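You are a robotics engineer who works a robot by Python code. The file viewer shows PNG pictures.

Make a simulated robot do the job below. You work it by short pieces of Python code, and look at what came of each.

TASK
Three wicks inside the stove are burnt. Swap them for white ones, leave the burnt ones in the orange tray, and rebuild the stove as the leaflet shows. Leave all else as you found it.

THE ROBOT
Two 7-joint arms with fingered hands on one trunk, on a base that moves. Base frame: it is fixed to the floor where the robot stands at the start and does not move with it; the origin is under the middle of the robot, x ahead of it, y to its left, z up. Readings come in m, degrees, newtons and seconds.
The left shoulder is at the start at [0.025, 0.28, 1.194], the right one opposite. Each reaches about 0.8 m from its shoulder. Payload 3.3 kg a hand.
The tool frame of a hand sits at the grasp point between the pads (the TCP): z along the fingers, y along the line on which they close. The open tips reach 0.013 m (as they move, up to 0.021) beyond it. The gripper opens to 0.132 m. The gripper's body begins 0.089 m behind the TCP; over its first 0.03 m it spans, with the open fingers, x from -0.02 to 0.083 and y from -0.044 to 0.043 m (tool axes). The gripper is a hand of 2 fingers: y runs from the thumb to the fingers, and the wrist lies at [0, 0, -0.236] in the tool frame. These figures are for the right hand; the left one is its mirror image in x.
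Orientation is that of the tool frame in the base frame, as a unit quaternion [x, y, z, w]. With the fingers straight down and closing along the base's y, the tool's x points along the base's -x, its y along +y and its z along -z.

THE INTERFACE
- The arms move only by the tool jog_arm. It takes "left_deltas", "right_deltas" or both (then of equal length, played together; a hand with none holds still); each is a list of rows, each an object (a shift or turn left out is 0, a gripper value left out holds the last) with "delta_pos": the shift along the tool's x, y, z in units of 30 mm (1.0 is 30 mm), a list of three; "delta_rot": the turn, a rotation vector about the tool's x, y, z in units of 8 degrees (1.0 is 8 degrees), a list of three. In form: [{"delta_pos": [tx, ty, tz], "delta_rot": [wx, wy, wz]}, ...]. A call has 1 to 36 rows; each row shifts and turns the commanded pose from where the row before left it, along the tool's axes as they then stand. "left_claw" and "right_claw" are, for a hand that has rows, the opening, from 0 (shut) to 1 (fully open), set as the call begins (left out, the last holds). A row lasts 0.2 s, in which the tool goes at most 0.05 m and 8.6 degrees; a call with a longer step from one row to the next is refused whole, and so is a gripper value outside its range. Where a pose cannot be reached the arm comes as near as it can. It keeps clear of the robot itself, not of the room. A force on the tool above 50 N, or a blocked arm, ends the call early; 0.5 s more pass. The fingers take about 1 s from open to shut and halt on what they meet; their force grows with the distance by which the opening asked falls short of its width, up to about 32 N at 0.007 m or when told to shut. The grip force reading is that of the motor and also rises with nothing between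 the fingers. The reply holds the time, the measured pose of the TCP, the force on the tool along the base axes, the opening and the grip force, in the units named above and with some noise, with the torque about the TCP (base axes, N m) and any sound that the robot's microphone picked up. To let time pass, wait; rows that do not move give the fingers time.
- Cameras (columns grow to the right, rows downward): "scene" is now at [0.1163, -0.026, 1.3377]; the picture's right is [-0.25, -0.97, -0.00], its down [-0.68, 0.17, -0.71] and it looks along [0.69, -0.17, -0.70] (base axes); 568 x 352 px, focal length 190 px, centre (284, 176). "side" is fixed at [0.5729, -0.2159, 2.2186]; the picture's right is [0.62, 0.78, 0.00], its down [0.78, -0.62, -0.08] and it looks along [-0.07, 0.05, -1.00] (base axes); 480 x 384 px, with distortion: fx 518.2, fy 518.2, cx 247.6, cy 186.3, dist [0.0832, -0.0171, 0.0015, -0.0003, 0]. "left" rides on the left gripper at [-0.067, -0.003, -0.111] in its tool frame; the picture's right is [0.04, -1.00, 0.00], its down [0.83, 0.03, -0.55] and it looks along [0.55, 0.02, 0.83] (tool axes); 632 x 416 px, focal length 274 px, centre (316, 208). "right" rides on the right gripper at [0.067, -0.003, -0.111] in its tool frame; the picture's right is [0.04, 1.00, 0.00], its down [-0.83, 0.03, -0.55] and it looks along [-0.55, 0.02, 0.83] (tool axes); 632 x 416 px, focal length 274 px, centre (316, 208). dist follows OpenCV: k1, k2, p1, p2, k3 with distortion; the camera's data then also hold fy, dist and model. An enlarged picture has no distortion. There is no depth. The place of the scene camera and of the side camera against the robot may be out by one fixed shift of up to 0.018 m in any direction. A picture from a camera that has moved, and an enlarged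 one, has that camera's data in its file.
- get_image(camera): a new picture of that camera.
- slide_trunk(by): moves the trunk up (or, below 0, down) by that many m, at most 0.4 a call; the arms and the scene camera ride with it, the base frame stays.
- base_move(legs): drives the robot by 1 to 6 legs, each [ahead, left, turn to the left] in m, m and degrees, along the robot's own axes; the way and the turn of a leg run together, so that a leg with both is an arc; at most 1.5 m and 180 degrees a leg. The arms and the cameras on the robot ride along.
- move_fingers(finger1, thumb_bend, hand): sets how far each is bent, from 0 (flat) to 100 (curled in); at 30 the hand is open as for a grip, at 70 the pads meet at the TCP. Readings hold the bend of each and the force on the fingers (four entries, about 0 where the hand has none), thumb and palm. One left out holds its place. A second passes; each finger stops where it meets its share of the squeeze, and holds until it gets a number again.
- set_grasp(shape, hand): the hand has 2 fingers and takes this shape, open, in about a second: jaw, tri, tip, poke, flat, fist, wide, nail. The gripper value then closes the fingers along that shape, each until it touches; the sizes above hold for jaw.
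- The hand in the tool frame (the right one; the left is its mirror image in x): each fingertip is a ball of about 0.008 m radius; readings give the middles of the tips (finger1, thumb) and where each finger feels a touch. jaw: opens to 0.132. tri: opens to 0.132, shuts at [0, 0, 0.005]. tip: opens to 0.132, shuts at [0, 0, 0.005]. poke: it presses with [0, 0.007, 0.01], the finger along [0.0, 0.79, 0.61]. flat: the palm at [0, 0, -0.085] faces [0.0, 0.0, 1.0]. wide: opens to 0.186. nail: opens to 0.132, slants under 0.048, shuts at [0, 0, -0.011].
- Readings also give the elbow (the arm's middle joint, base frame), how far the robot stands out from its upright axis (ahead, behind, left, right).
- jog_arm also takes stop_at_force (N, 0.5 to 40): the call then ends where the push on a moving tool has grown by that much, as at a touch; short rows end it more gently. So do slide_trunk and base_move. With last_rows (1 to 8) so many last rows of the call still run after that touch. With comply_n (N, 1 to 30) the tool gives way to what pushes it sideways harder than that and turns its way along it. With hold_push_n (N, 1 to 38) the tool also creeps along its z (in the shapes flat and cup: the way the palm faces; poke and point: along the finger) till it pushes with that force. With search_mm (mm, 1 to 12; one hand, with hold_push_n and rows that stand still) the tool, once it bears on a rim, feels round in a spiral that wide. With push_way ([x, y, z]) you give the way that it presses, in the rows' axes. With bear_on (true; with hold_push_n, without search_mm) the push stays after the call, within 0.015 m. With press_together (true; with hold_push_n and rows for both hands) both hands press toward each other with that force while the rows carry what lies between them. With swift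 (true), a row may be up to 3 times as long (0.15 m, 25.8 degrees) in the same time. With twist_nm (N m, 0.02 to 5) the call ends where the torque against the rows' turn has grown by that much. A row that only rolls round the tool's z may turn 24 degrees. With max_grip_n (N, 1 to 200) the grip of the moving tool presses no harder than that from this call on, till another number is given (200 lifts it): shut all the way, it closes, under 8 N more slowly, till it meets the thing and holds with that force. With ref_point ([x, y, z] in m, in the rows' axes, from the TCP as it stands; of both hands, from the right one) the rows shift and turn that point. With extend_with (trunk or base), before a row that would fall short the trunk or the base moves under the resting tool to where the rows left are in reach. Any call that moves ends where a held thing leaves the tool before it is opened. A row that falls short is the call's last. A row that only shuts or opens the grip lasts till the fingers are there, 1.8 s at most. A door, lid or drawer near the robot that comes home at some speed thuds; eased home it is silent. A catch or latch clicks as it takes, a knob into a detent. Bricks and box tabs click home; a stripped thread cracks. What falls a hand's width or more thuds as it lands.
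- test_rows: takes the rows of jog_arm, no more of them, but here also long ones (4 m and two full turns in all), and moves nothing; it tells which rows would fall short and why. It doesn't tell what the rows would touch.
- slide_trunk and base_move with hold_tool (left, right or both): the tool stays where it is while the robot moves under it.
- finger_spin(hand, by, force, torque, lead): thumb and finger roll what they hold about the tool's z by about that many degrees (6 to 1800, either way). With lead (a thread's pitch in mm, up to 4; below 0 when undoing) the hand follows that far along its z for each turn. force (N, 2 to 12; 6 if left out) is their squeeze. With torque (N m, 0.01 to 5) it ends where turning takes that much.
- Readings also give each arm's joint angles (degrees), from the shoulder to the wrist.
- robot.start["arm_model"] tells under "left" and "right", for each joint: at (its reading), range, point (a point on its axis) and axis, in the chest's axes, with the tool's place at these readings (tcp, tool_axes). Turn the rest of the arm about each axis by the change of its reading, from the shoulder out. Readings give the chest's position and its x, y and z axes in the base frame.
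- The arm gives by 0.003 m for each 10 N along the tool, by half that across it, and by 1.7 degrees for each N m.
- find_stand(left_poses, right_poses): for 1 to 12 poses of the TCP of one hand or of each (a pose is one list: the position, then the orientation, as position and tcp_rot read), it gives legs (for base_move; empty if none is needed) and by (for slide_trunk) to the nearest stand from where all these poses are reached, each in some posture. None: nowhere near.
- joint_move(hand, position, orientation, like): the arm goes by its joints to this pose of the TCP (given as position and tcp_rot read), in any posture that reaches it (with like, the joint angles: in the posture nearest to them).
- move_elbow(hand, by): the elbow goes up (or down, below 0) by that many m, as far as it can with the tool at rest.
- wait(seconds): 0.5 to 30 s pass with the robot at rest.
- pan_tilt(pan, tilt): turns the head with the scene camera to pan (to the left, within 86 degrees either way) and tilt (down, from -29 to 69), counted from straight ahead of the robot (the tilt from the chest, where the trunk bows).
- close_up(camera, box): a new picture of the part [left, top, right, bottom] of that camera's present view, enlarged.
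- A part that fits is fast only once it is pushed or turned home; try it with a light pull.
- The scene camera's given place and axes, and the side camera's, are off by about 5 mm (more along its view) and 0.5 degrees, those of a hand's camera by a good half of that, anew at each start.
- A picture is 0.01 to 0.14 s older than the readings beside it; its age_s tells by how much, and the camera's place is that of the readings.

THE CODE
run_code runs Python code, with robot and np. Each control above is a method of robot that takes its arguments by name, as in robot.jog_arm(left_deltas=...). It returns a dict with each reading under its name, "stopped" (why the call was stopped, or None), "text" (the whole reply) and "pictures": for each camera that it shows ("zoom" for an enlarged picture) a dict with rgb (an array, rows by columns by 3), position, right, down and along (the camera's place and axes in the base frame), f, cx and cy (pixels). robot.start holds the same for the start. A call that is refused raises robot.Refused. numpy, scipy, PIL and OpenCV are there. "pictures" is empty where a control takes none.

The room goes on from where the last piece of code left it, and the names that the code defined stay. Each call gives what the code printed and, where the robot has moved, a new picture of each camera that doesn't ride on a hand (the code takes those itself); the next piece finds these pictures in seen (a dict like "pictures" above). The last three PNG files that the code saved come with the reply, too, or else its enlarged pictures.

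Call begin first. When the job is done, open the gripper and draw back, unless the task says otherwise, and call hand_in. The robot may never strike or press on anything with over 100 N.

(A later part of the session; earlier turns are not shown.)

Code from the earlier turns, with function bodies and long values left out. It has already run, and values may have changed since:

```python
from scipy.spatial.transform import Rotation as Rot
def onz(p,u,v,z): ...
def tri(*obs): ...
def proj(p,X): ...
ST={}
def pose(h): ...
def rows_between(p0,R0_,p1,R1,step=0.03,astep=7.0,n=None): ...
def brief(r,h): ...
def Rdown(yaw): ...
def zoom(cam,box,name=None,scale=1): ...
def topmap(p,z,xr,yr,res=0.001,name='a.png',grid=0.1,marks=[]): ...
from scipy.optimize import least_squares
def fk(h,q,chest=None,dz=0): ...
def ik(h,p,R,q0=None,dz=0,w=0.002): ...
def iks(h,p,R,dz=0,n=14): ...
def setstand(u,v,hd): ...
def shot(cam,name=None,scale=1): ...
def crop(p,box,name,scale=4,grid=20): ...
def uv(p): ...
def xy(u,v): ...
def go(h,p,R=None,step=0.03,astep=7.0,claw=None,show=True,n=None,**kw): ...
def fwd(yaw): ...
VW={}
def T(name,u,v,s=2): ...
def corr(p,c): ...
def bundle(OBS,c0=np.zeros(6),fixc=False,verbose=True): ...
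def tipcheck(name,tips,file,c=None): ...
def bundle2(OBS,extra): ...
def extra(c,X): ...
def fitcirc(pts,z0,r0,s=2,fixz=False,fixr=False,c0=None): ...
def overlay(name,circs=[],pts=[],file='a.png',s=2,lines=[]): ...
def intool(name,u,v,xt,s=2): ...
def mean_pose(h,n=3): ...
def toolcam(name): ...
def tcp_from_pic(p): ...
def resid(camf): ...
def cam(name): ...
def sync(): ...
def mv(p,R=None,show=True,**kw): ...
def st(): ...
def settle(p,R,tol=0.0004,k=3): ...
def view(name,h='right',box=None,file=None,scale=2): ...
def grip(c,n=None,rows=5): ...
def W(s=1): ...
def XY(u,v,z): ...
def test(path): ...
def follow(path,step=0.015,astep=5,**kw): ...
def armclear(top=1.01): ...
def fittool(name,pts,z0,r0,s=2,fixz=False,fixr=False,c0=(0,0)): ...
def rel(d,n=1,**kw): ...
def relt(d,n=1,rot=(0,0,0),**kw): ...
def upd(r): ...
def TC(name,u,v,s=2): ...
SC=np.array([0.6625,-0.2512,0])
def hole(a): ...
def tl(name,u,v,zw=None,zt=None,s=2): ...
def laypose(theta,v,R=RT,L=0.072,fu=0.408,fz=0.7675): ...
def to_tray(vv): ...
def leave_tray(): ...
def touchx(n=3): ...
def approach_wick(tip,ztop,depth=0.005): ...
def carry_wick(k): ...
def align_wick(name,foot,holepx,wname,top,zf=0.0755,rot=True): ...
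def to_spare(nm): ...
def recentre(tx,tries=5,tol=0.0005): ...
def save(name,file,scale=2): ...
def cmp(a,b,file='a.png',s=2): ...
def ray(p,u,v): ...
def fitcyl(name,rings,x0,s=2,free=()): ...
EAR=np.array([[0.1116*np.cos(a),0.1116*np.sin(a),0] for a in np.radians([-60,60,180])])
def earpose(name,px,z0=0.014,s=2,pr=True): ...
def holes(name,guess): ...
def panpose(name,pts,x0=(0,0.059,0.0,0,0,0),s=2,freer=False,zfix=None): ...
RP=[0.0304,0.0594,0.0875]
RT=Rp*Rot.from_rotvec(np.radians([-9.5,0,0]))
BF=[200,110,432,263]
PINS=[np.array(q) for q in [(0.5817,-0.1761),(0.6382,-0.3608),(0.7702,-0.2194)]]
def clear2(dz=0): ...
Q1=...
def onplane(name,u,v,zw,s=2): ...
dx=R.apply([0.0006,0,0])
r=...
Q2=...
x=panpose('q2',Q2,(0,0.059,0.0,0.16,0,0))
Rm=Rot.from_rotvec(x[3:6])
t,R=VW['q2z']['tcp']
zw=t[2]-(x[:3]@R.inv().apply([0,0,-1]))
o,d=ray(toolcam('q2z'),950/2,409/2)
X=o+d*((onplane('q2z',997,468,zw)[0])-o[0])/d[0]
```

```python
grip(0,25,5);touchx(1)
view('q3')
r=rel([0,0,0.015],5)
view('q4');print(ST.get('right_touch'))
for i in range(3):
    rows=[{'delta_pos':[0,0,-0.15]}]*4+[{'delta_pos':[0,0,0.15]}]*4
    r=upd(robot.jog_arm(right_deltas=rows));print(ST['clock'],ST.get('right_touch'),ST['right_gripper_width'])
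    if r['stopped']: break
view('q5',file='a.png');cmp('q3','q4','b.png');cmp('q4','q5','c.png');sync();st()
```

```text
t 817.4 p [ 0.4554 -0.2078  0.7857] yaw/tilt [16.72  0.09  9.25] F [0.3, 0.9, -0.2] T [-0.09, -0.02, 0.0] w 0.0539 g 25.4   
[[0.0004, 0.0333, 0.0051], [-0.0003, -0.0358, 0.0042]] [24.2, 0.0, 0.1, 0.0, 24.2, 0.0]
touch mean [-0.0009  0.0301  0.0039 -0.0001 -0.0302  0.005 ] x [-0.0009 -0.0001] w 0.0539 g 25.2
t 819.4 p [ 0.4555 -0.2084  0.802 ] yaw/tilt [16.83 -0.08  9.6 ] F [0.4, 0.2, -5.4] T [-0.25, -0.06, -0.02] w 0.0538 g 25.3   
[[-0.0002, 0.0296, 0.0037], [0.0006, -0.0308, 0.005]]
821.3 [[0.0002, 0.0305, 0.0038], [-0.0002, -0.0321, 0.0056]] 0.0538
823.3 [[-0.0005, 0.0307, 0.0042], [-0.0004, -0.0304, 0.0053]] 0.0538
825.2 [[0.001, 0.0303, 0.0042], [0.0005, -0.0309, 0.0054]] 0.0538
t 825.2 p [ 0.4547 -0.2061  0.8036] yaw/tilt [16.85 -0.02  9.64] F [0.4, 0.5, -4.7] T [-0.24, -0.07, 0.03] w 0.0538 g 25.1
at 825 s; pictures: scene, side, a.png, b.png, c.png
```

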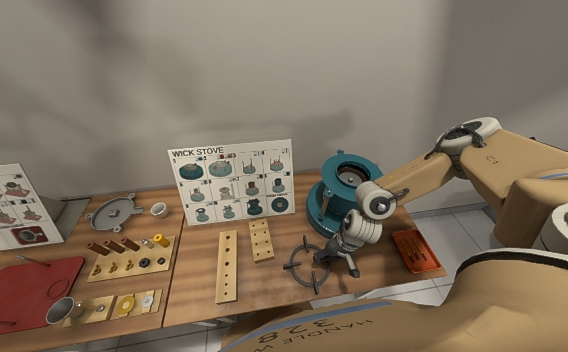

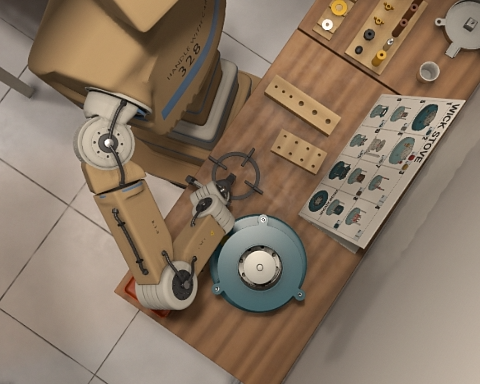

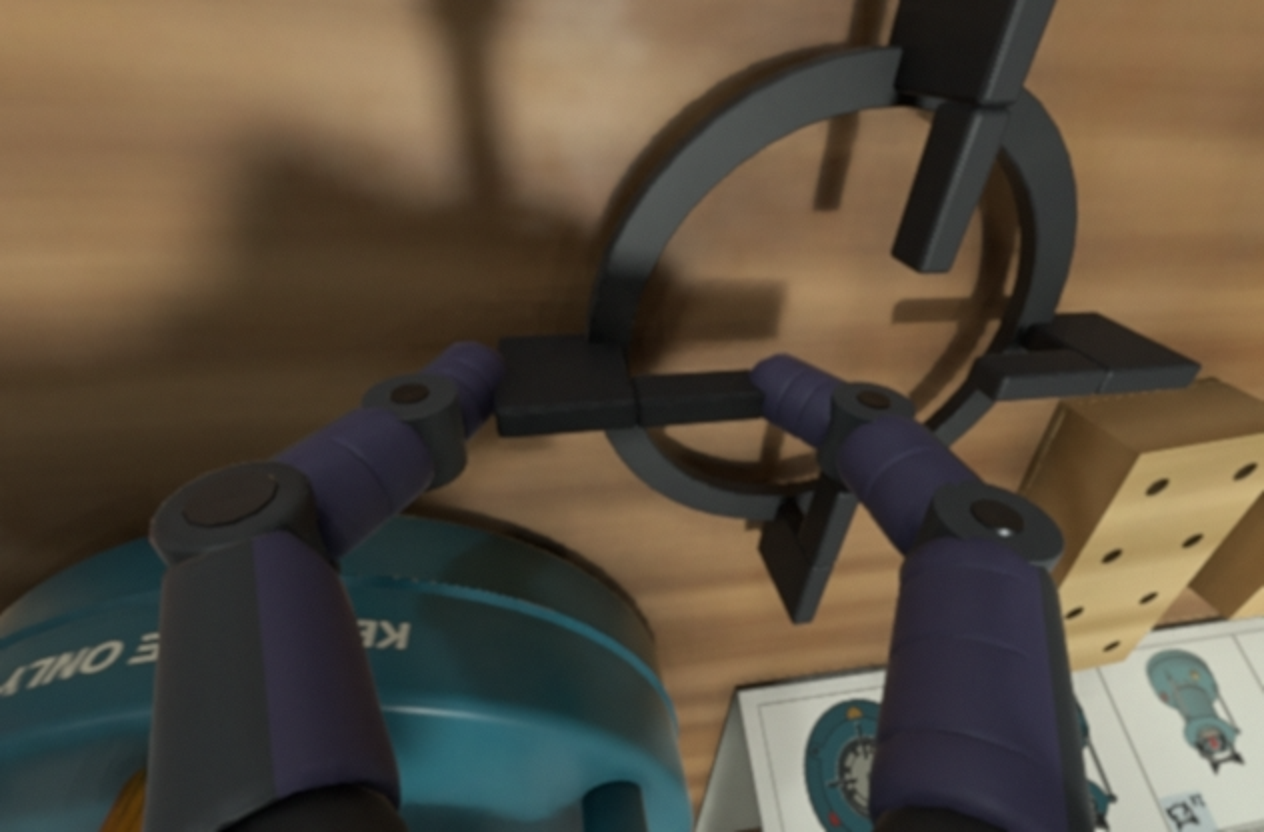

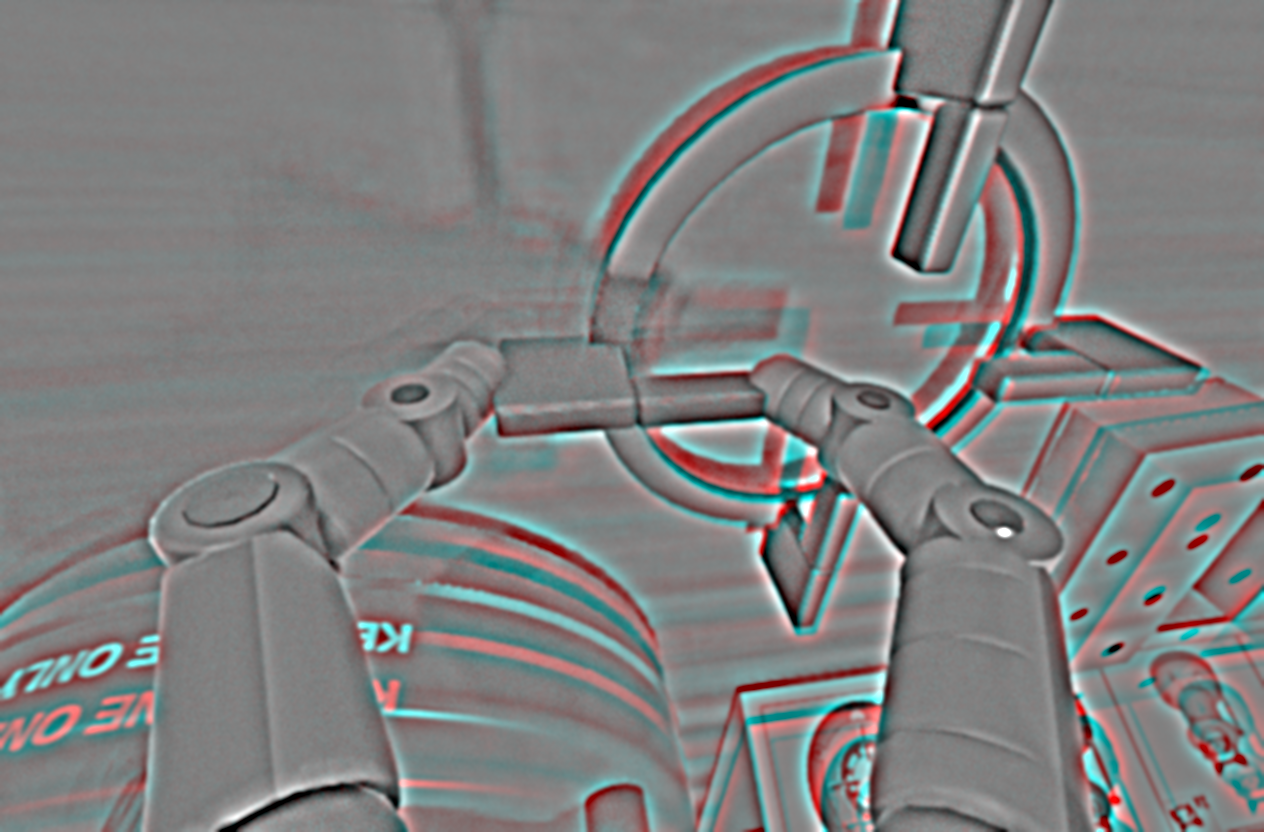

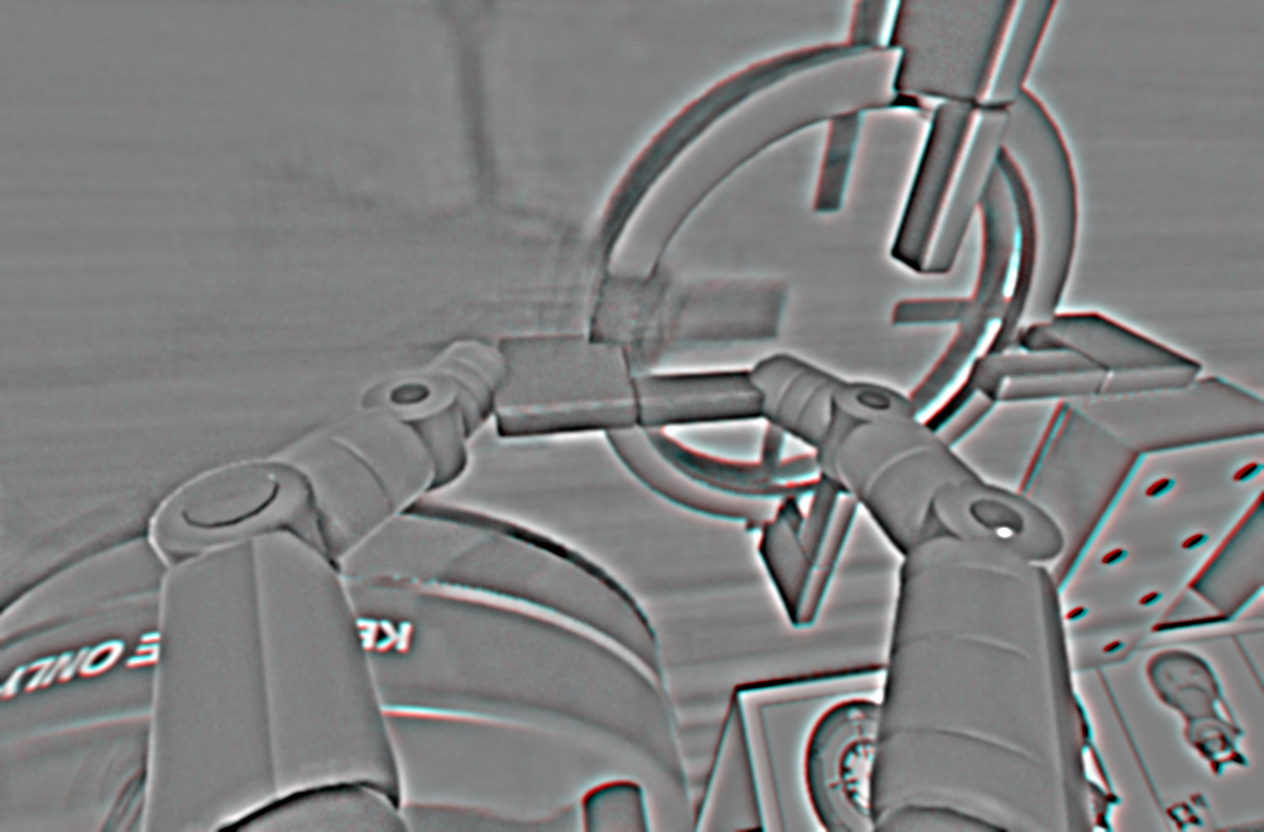

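```python
Q5={'g2':(498,420),'g1':(637,413),'o0':(1003,389),'o1':(1107,381),'o2':(1198,375),'n0':(936,270),'n1':(994,107),'f1':(822,567),'f2':(803,622)}
xp=panpose('q5',Q5,(0,0.059,0.0,0.16,0,0))
Rm=Rot.from_rotvec(xp[3:6])
RL=Rdown(16.85)*Rm.inv()      # hand orientation that makes the pan support level
print((RL*Rdown(0).inv()).as_euler('ZYX',degrees=True))
CC=np.array([0.6620,-0.2508])
def tcp_for(z): return np.r_[CC,z]-RL.apply(xp[:3])
path=[(XY(0.378,-0.325,0.835),RT),(XY(0.405,-0.27,0.95),RT),(XY(0.425,-0.26,1.062),RL),(tcp_for(1.07),RL)]
test(path)
ok=True
for p_,R_ in path:
    r=mv(p_,R_,step=0.015,astep=4);clear2();print(ST.get('right_touch'))
    if r['stopped']: ok=False;break
if ok: mv(tcp_for(1.052),RL,step=0.006,stop_at_force=3)
W(0.5)
view('q6',file='a.png');zoom('side',[205,205,315,320],'b.png',2);zoom('scene',[310,135,405,210],'c.png',2)
```

```text
q5 c mm [-0.2 59.9  2.9] rot [ 9.29  1.85 -0.26] r [] rms px 1.8 | world [ 0.4376 -0.149   0.8108] [17.27  1.79  0.36]
[16.4407 -1.8176  9.2936]
13 every row is in reach
right fingertips at the last pose, as now bent (base frame): [[0.669, -0.275, 1.063], [0.689, -0.342, 1.053]]
t 826.8 p [ 0.4569 -0.2035  0.836 ] yaw/tilt [16.82 -0.07  9.58] F [0.5, -0.3, -4.3] T [-0.25, -0.07, -0.02] w 0.0538 g 25.4   
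forearm plate 0.125 ears [0.14  0.188]
wrist plate 0.104 ears [0.12  0.206]
elbow [ 0.5658 -0.4048  1.241 ] wrist [ 0.4647 -0.242   1.0706]
[[0.0001, 0.0302, 0.004], [0.0, -0.0306, 0.0048]]
t 829.1 p [ 0.4646 -0.1414  0.9478] yaw/tilt [16.78 -0.11  9.57] F [0.6, -0.2, -3.2] T [-0.24, -0.07, -0.02] w 0.0542 g 25.0   
forearm plate 0.215 ears [0.204 0.278]
wrist plate 0.139 ears [0.123 0.261]
elbow [ 0.5867 -0.3439  1.3121] wrist [ 0.4712 -0.1786  1.183 ]
[[0.0002, 0.0294, 0.0031], [-0.0007, -0.0307, 0.0055]]
t 831.2 p [ 0.4832 -0.1257  1.063 ] yaw/tilt [16.24 -1.37  9.21] F [0.5, -0.4, -4.7] T [-0.27, -0.06, -0.01] w 0.0541 g 25.3   
forearm plate 0.318 ears [0.306 0.368]
wrist plate 0.218 ears [0.201 0.311]
elbow [ 0.5754 -0.3532  1.3974] wrist [ 0.4832 -0.1645  1.2979]
[[0.0, 0.0301, 0.0041], [-0.0003, -0.0305, 0.0049]]
t 835.7 p [ 0.6791 -0.3089  1.0643] yaw/tilt [16.46 -2.17  8.94] F [-1.2, 0.3, -4.1] T [-0.28, -0.09, -0.01] w 0.0541 g 25.1   
forearm plate 0.304 ears [0.347 0.297]
wrist plate 0.189 ears [0.246 0.185]
elbow [ 0.5272 -0.4954  1.3689] wrist [ 0.6761 -0.3455  1.3003]
[[-0.0008, 0.0302, 0.0046], [0.0008, -0.0309, 0.0057]]
t 837.0 p [ 0.6762 -0.3073  1.0449] yaw/tilt [16.45 -1.64  9.74] F [-0.4, 0.1, -4.0] T [-0.26, -0.06, -0.03] w 0.0541 g 24.6   
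t 837.5 p [ 0.6762 -0.3071  1.045 ] yaw/tilt [16.45 -1.68  9.76] F [-0.2, -0.2, -3.6] T [-0.29, -0.06, 0.0] w 0.0541 g 25.2
at 837 s; pictures: scene, side, a.png, b.png, c.png
```

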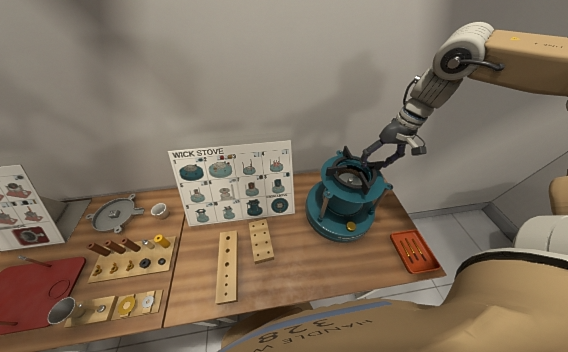

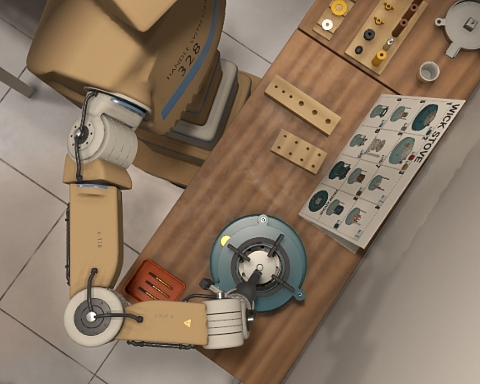

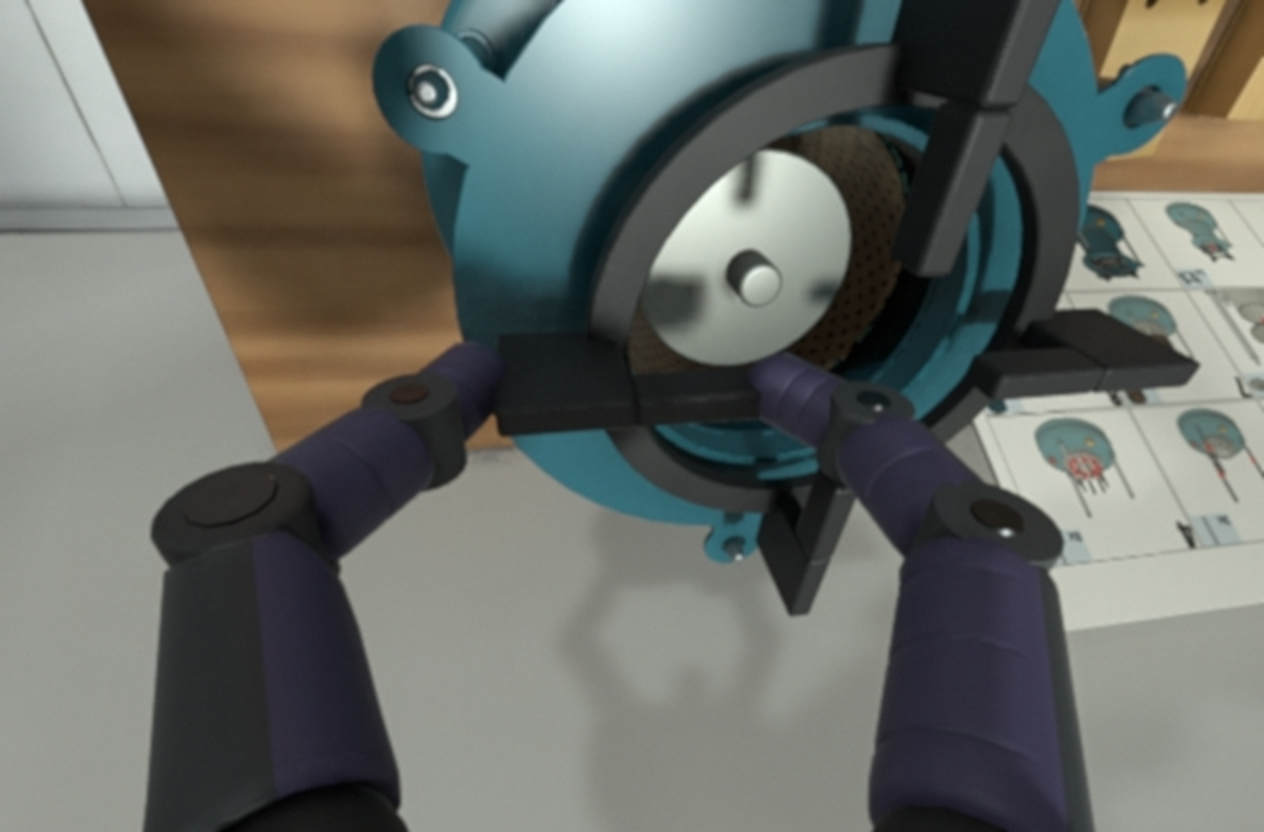

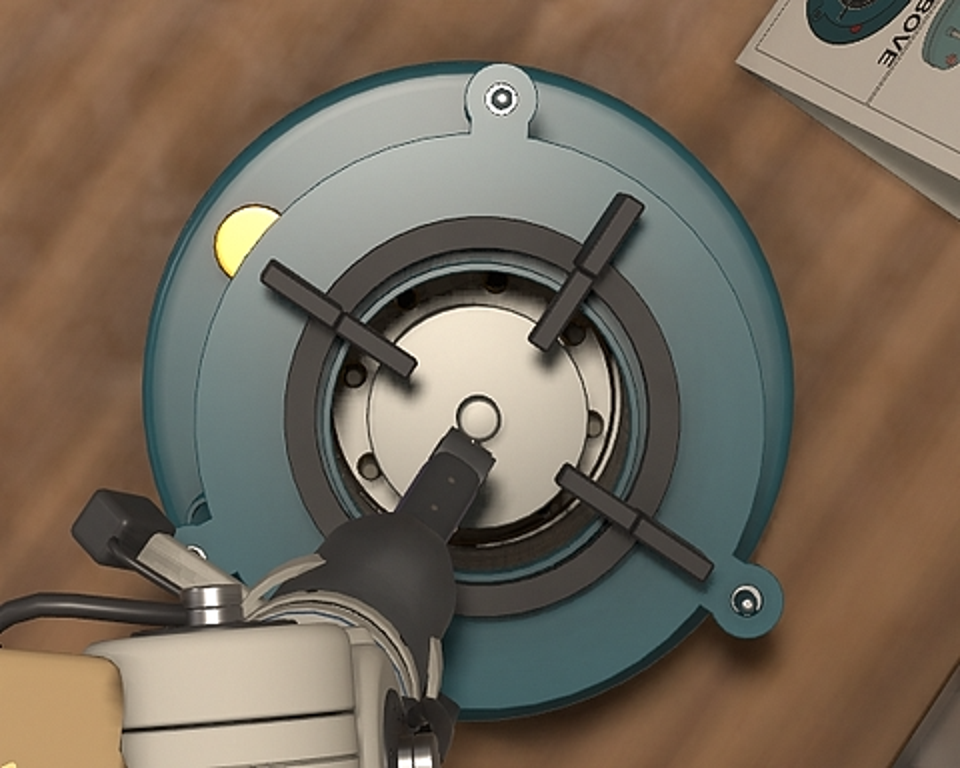

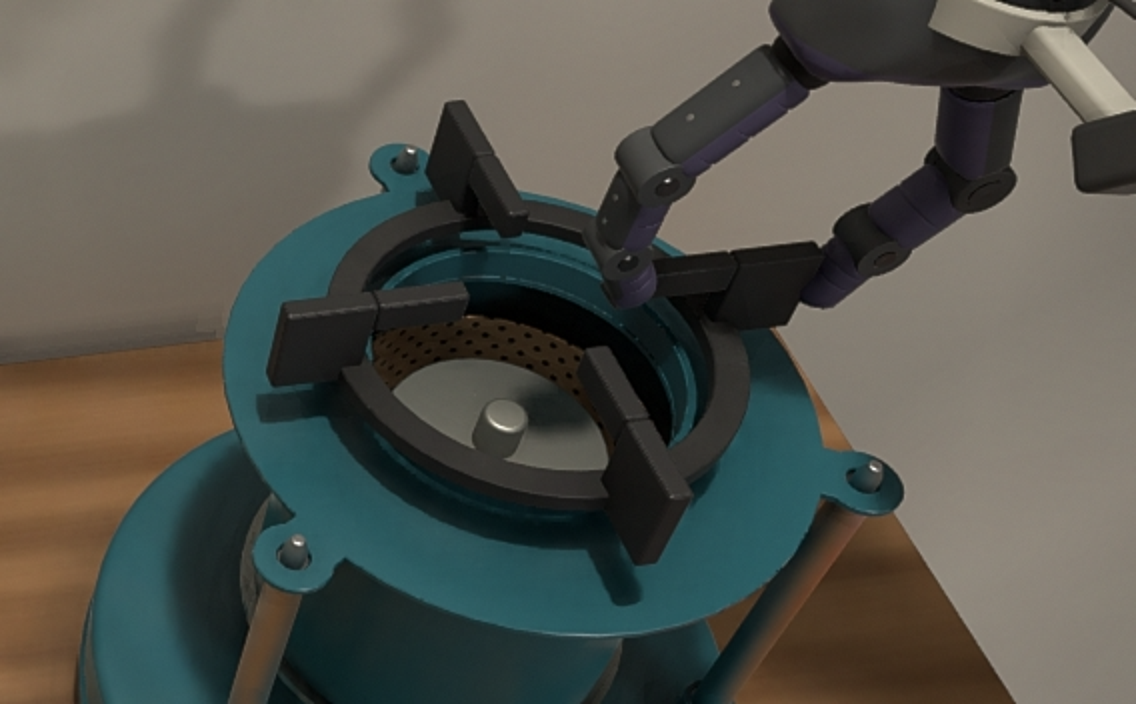

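```python
Q6={'g2':(498,420),'g1':(637,412),'o0':(1001,386),'o1':(1104,379),'o2':(1195,372),'n0':(934,274),'n1':(995,110),'f1':(818,562),'f2':(799,613)}
xp=panpose('q6',Q6,(0,0.059,0.0,0.16,0,0))
pc=toolcam('q6')
def f(x):
    X=Rot.from_rotvec(x[3:]).apply(EAR)+x[:3]
    return (np.array([2*proj(pc,q) for q in X])-np.array([(432,91),(1146,108),(733,548)],float)).ravel()
xe=least_squares(f,[0,0.05,0.06,0.16,0,0],x_scale=[1e-3]*3+[1e-2]*3).x
t,R=VW['q6']['tcp'];print('plate',np.round(xe[:3]*1000,1),np.degrees(xe[3:]),t+R.apply(xe[:3]))
Rm=Rot.from_rotvec(xp[3:6]);ringc=xp[:3]+Rm.apply([0,0,0.0335]);print('ring bottom centre world',t+R.apply(ringc))
RL=Rdown(16.85)*Rm.inv();print((RL*Rdown(0).inv()).as_euler('ZYX',degrees=True))
dW=np.array([0.00105,-0.0017,0]);print('hand cam says',R.apply(xe[:3]-ringc))
target=t+R.apply(ringc)+dW;target[2]=1.012
r=mv(target-RL.apply(ringc),RL,step=0.003,astep=0.6,stop_at_force=2.5);W(0.5)
view('q7',file='a.png');zoom('side',[225,230,297,302],'b.png',2);zoom('scene',[310,135,405,210],'c.png',2)
```

```text
q6 c mm [-0.5 59.8  3.8] rot [ 9.26  3.57 -0.42] r [] rms px 2.3 | world [ 0.6597 -0.2499  1.0514] [17.18  1.84  0.5 ]
plate [-0.3 47.7 58.6] [ 7.119   0.4592 -0.6998] [ 0.6617 -0.252   0.9954]
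ring bottom centre world [ 0.6586 -0.2499  1.0179]
[16.1475 -3.5244  9.2842]
hand cam says [ 0.0032 -0.002  -0.0226]
t 838.6 p [ 0.6776 -0.3083  1.0392] yaw/tilt [16.53 -3.24  9.21] F [0.4, 0.2, -4.4] T [-0.21, -0.03, -0.01] w 0.0541 g 24.4   
t 839.1 p [ 0.6776 -0.3084  1.0391] yaw/tilt [16.52 -3.23  9.2 ] F [-0.2, -0.1, -3.8] T [-0.24, -0.1, 0.0] w 0.0541 g 25.2
at 839 s; pictures: scene, side, a.png, b.png, c.png
```

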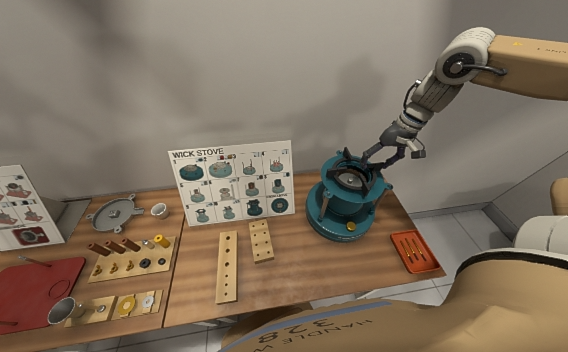

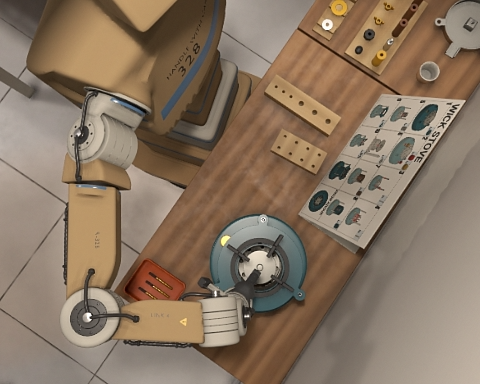

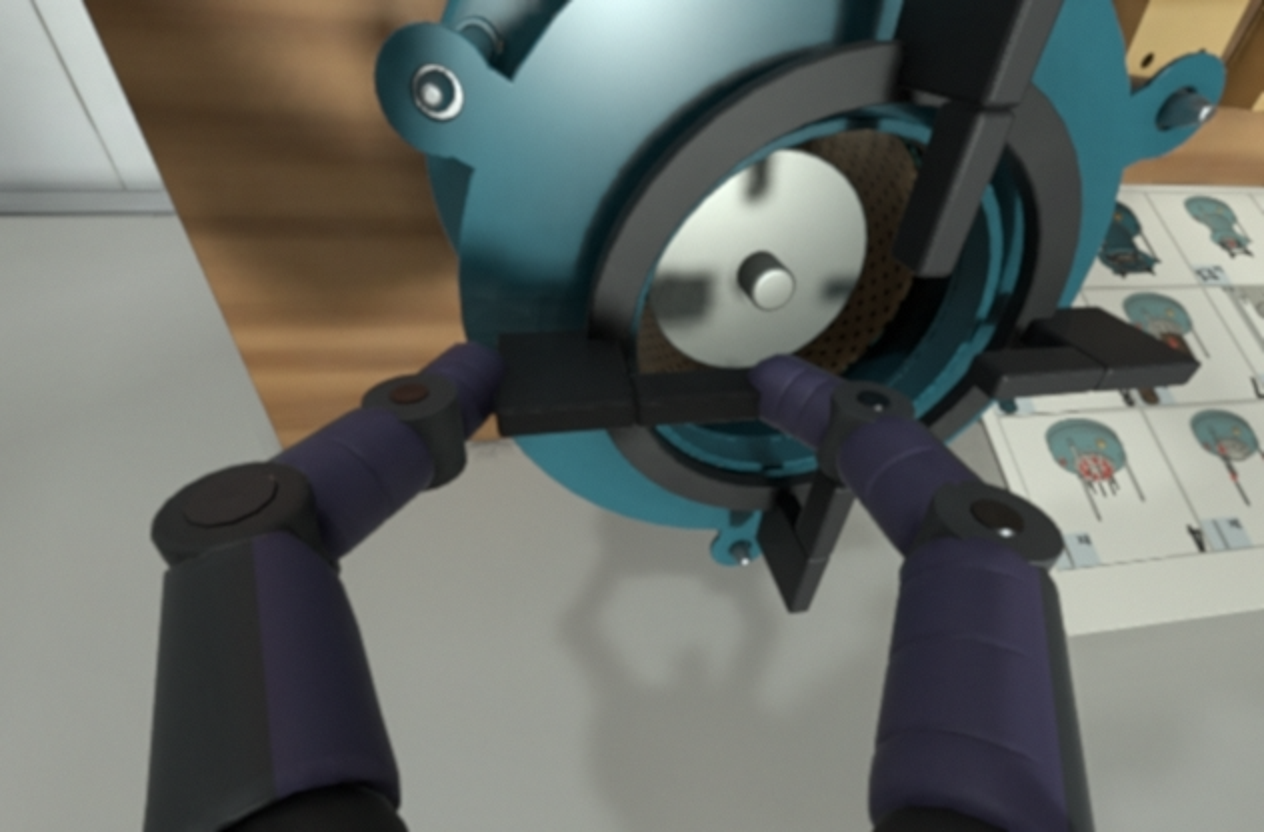

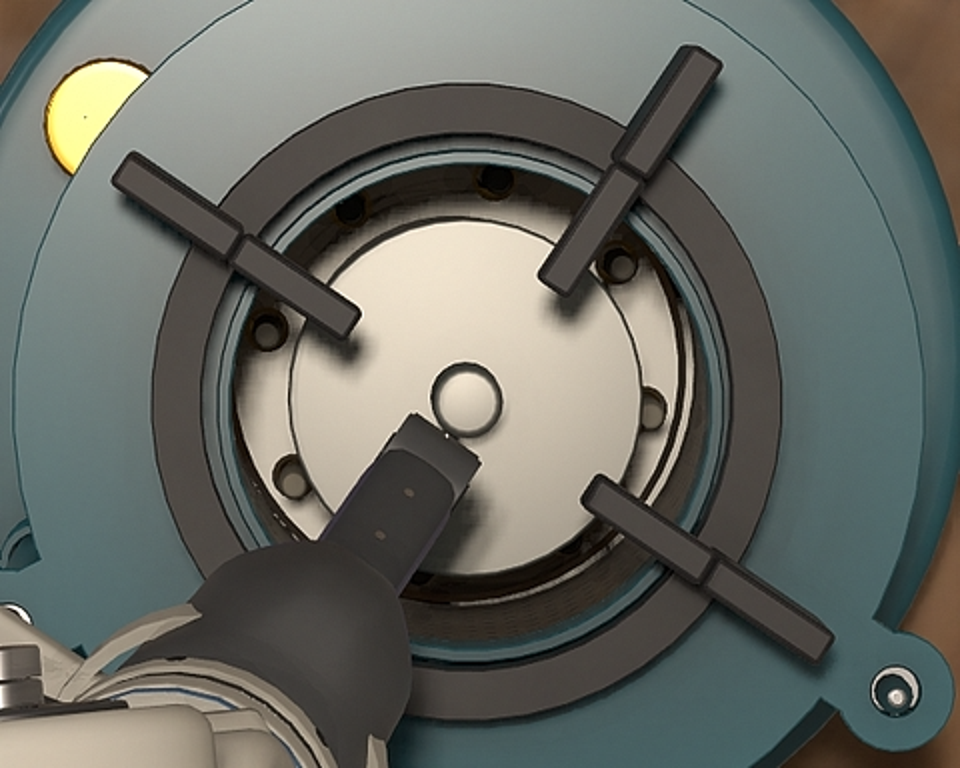

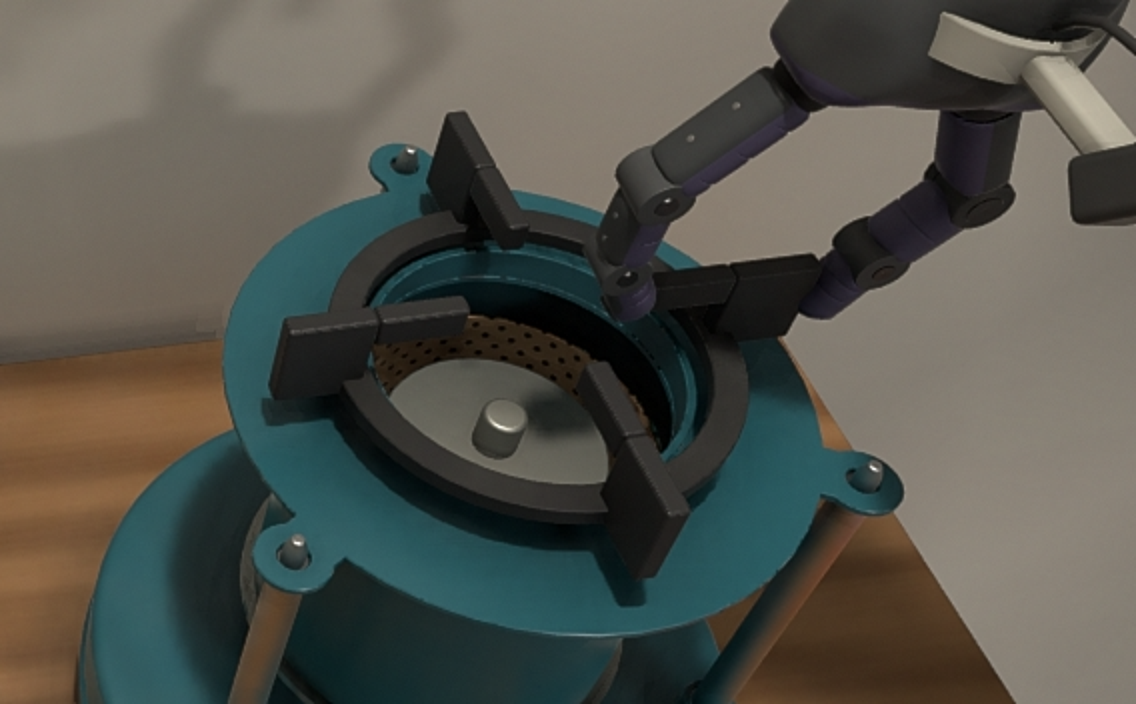

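```python
r=rel([0.0016,-0.0001,-0.002],2,stop_at_force=3)
r=rel([0,0,-0.019],12,stop_at_force=6);W(0.5)
print(ST.get('right_mean force'),ST.get('right_touch'))
view('q8',file='a.png');zoom('side',[225,230,297,302],'b.png',2);zoom('scene',[310,135,405,210],'c.png',2)
```

```text
t 839.9 p [ 0.6793 -0.307   1.0365] yaw/tilt [16.34 -3.14  9.32] F [0.1, 0.2, -4.4] T [-0.27, -0.06, -0.02] w 0.0541 g 25.4   
t 842.9 p [ 0.6797 -0.3086  1.023 ] yaw/tilt [16.   -3.64  9.02] F [0.9, -0.9, -2.5] T [-0.18, -0.07, -0.04] w 0.0538 g 24.9 STOP stopped in row 12 (right hand): the force on the tool changed by as much as was asked; the commanded pose now lies on the row's line, as far along as the tool got  
t 843.4 p [ 0.6796 -0.3085  1.023 ] yaw/tilt [15.99 -3.65  9.04] F [0.1, -0.7, -3.6] T [-0.16, -0.01, 0.01] w 0.0538 g 24.9   
[0.02, -0.57, -2.38] [[0.0005, 0.0293, 0.004], [0.0004, -0.0317, 0.0046]]
at 843 s; pictures: scene, side, a.png, b.png, c.png
```

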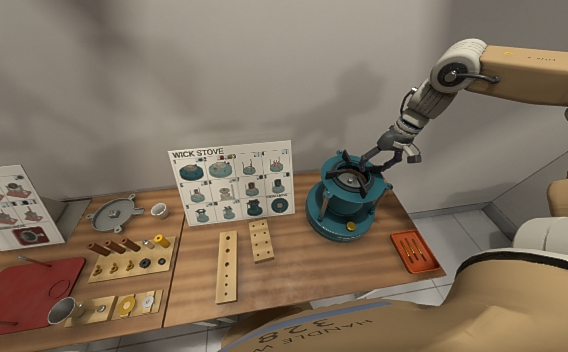

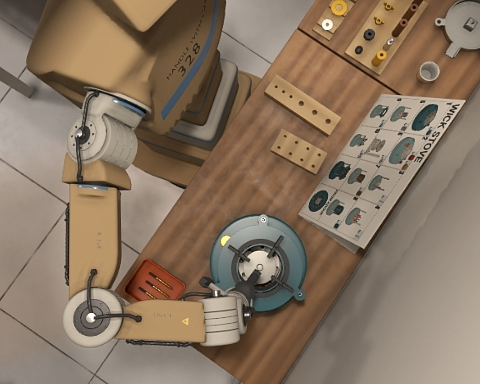

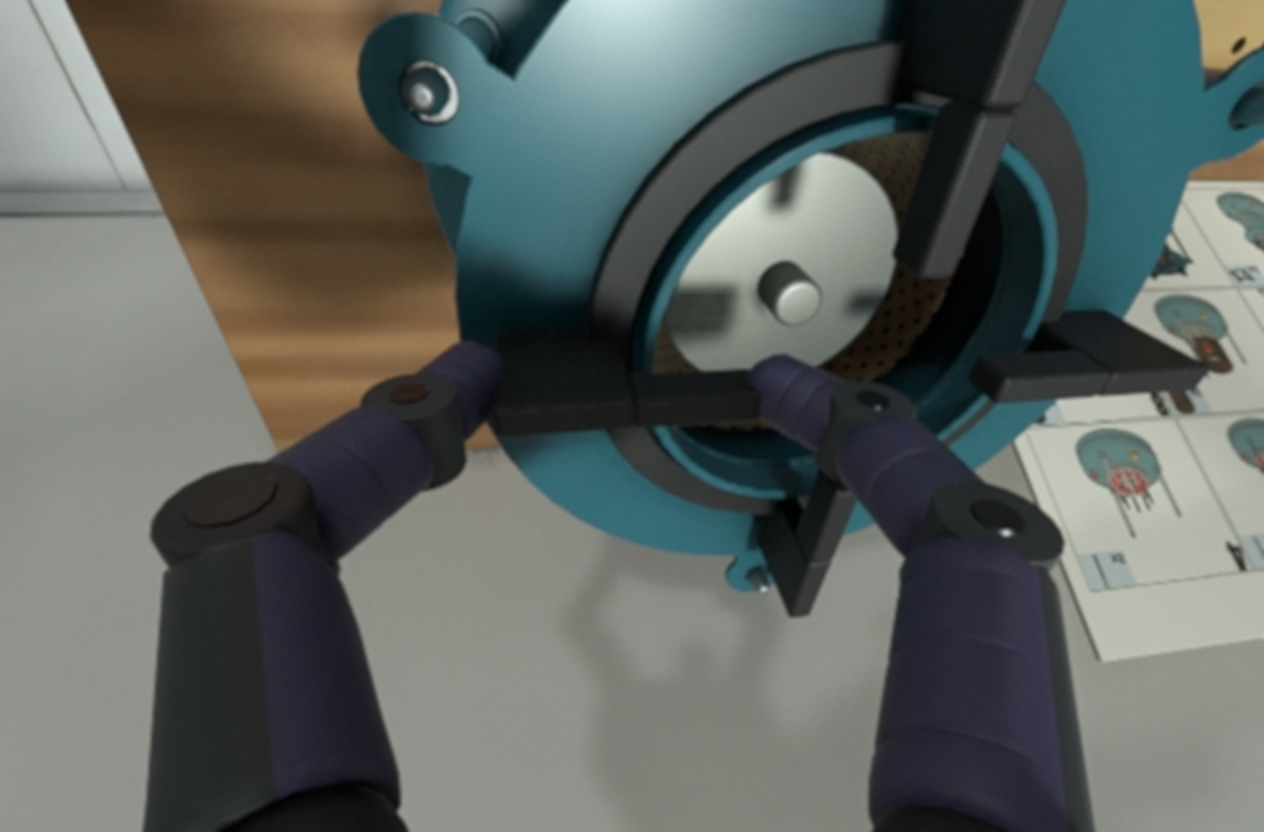

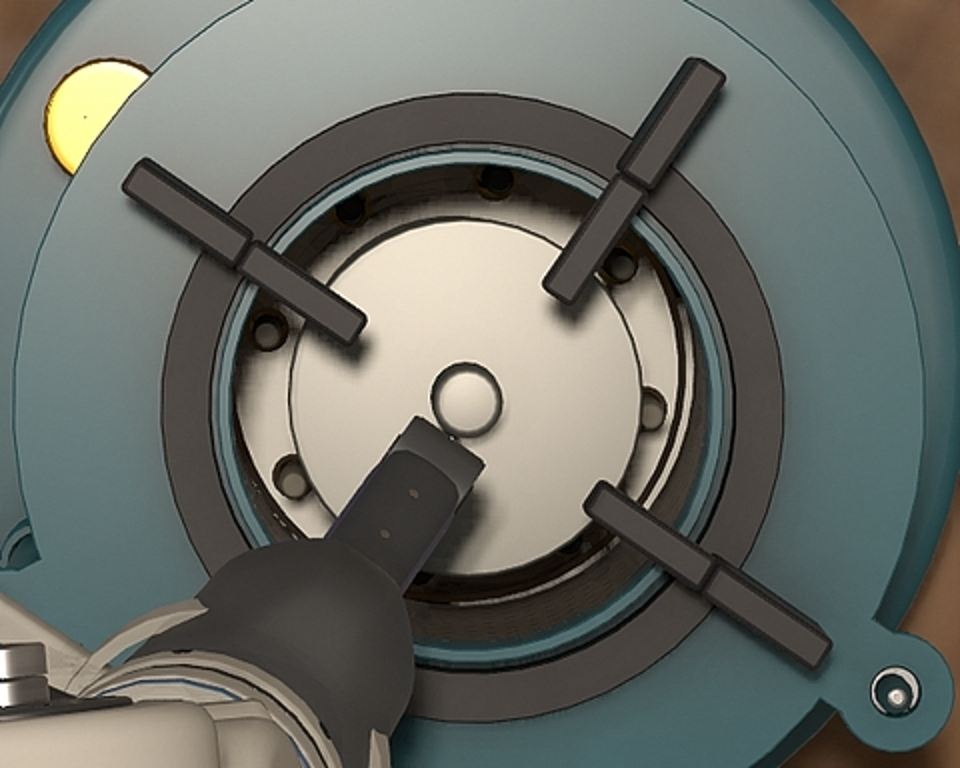

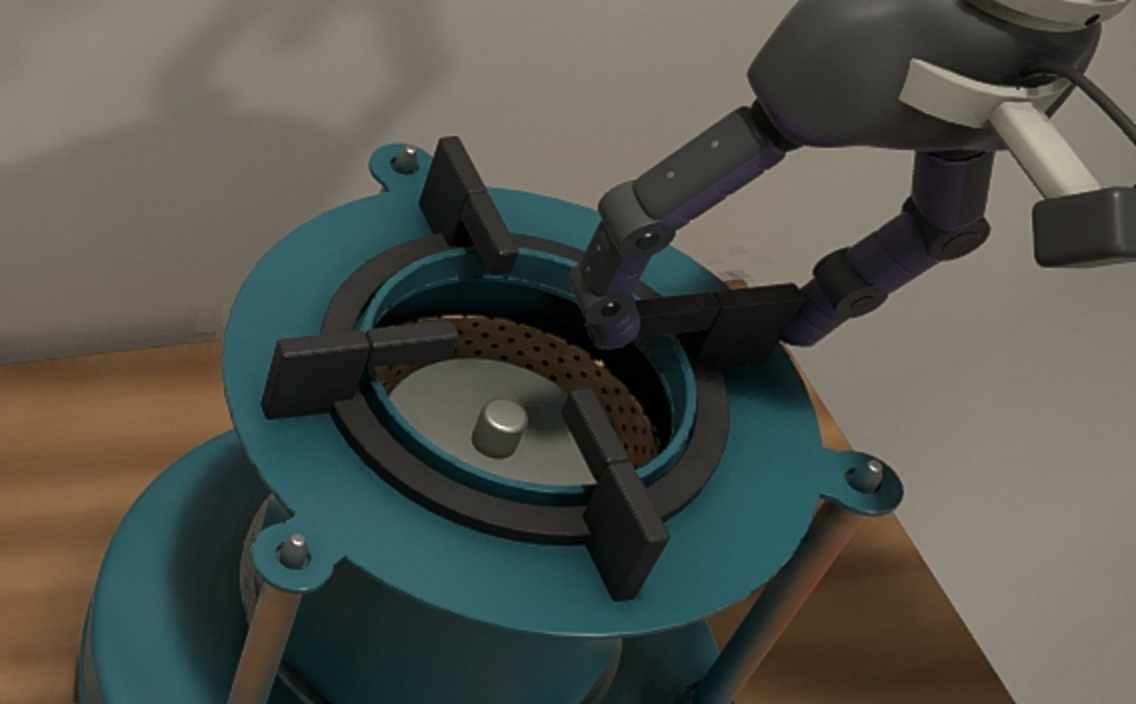

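```python
r=rel([0,0,-0.0012],2,stop_at_force=5);W(0.5);print(ST.get('right_mean force'))
grip(0.58,None,5)
r=rel([0,0,0.05],10,stop_at_force=4)
if not r['stopped']:
    mv(VW['w0']['tcp'][0]+[0,0,0.02],VW['w0']['tcp'][1],step=0.01,astep=3)
    mv(VW['w0']['tcp'][0],VW['w0']['tcp'][1],step=0.008,stop_at_force=3);W(0.5)
view('z0',file='a.png');cmp('w0','z0','b.png');zoom('scene',[305,135,405,245],'c.png',2)
```

```text
t 844.1 p [ 0.6798 -0.3082  1.0226] yaw/tilt [15.99 -3.69  9.07] F [-1.5, 0.1, 0.8] T [-0.19, -0.02, -0.04] w 0.0541 g 24.7   
t 844.6 p [ 0.6798 -0.3083  1.0225] yaw/tilt [15.98 -3.67  9.03] F [-1.0, 0.5, 1.8] T [-0.16, -0.06, -0.03] w 0.0541 g 24.8   
[-0.95, -0.18, 0.95]
t 847.6 p [ 0.681  -0.3098  1.0233] yaw/tilt [15.95 -3.51  9.04] F [0.2, -0.1, 1.2] T [-0.01, 0.01, 0.01] w 0.0775 g 0.0   
[[-0.0006, 0.0464, 0.0045], [-0.0004, -0.0468, 0.0053]] [0.0, 0.0, 0.0, 0.0, 0.0, 0.0]
t 850.0 p [ 0.68   -0.3087  1.0723] yaw/tilt [15.96 -3.71  9.02] F [0.3, 0.1, -0.5] T [-0.02, 0.01, 0.0] w 0.0775 g 0.0   
t 851.6 p [ 0.6621 -0.2518  1.0713] yaw/tilt [16.93  0.13 -0.21] F [-1.2, 0.2, 0.3] T [-0.05, -0.02, 0.0] w 0.0775 g 0.2   
t 852.7 p [ 0.6634 -0.2534  1.0496] yaw/tilt [16.89  0.87  0.49] F [0.4, 0.1, 0.3] T [0.01, 0.02, 0.02] w 0.0775 g 0.1   
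t 853.2 p [ 0.6632 -0.2535  1.0499] yaw/tilt [16.91  0.82  0.49] F [-0.2, -0.2, 0.0] T [0.03, 0.01, 0.0] w 0.0775 g 0.1
at 853 s; pictures: scene, side, a.png, b.png, c.png
```

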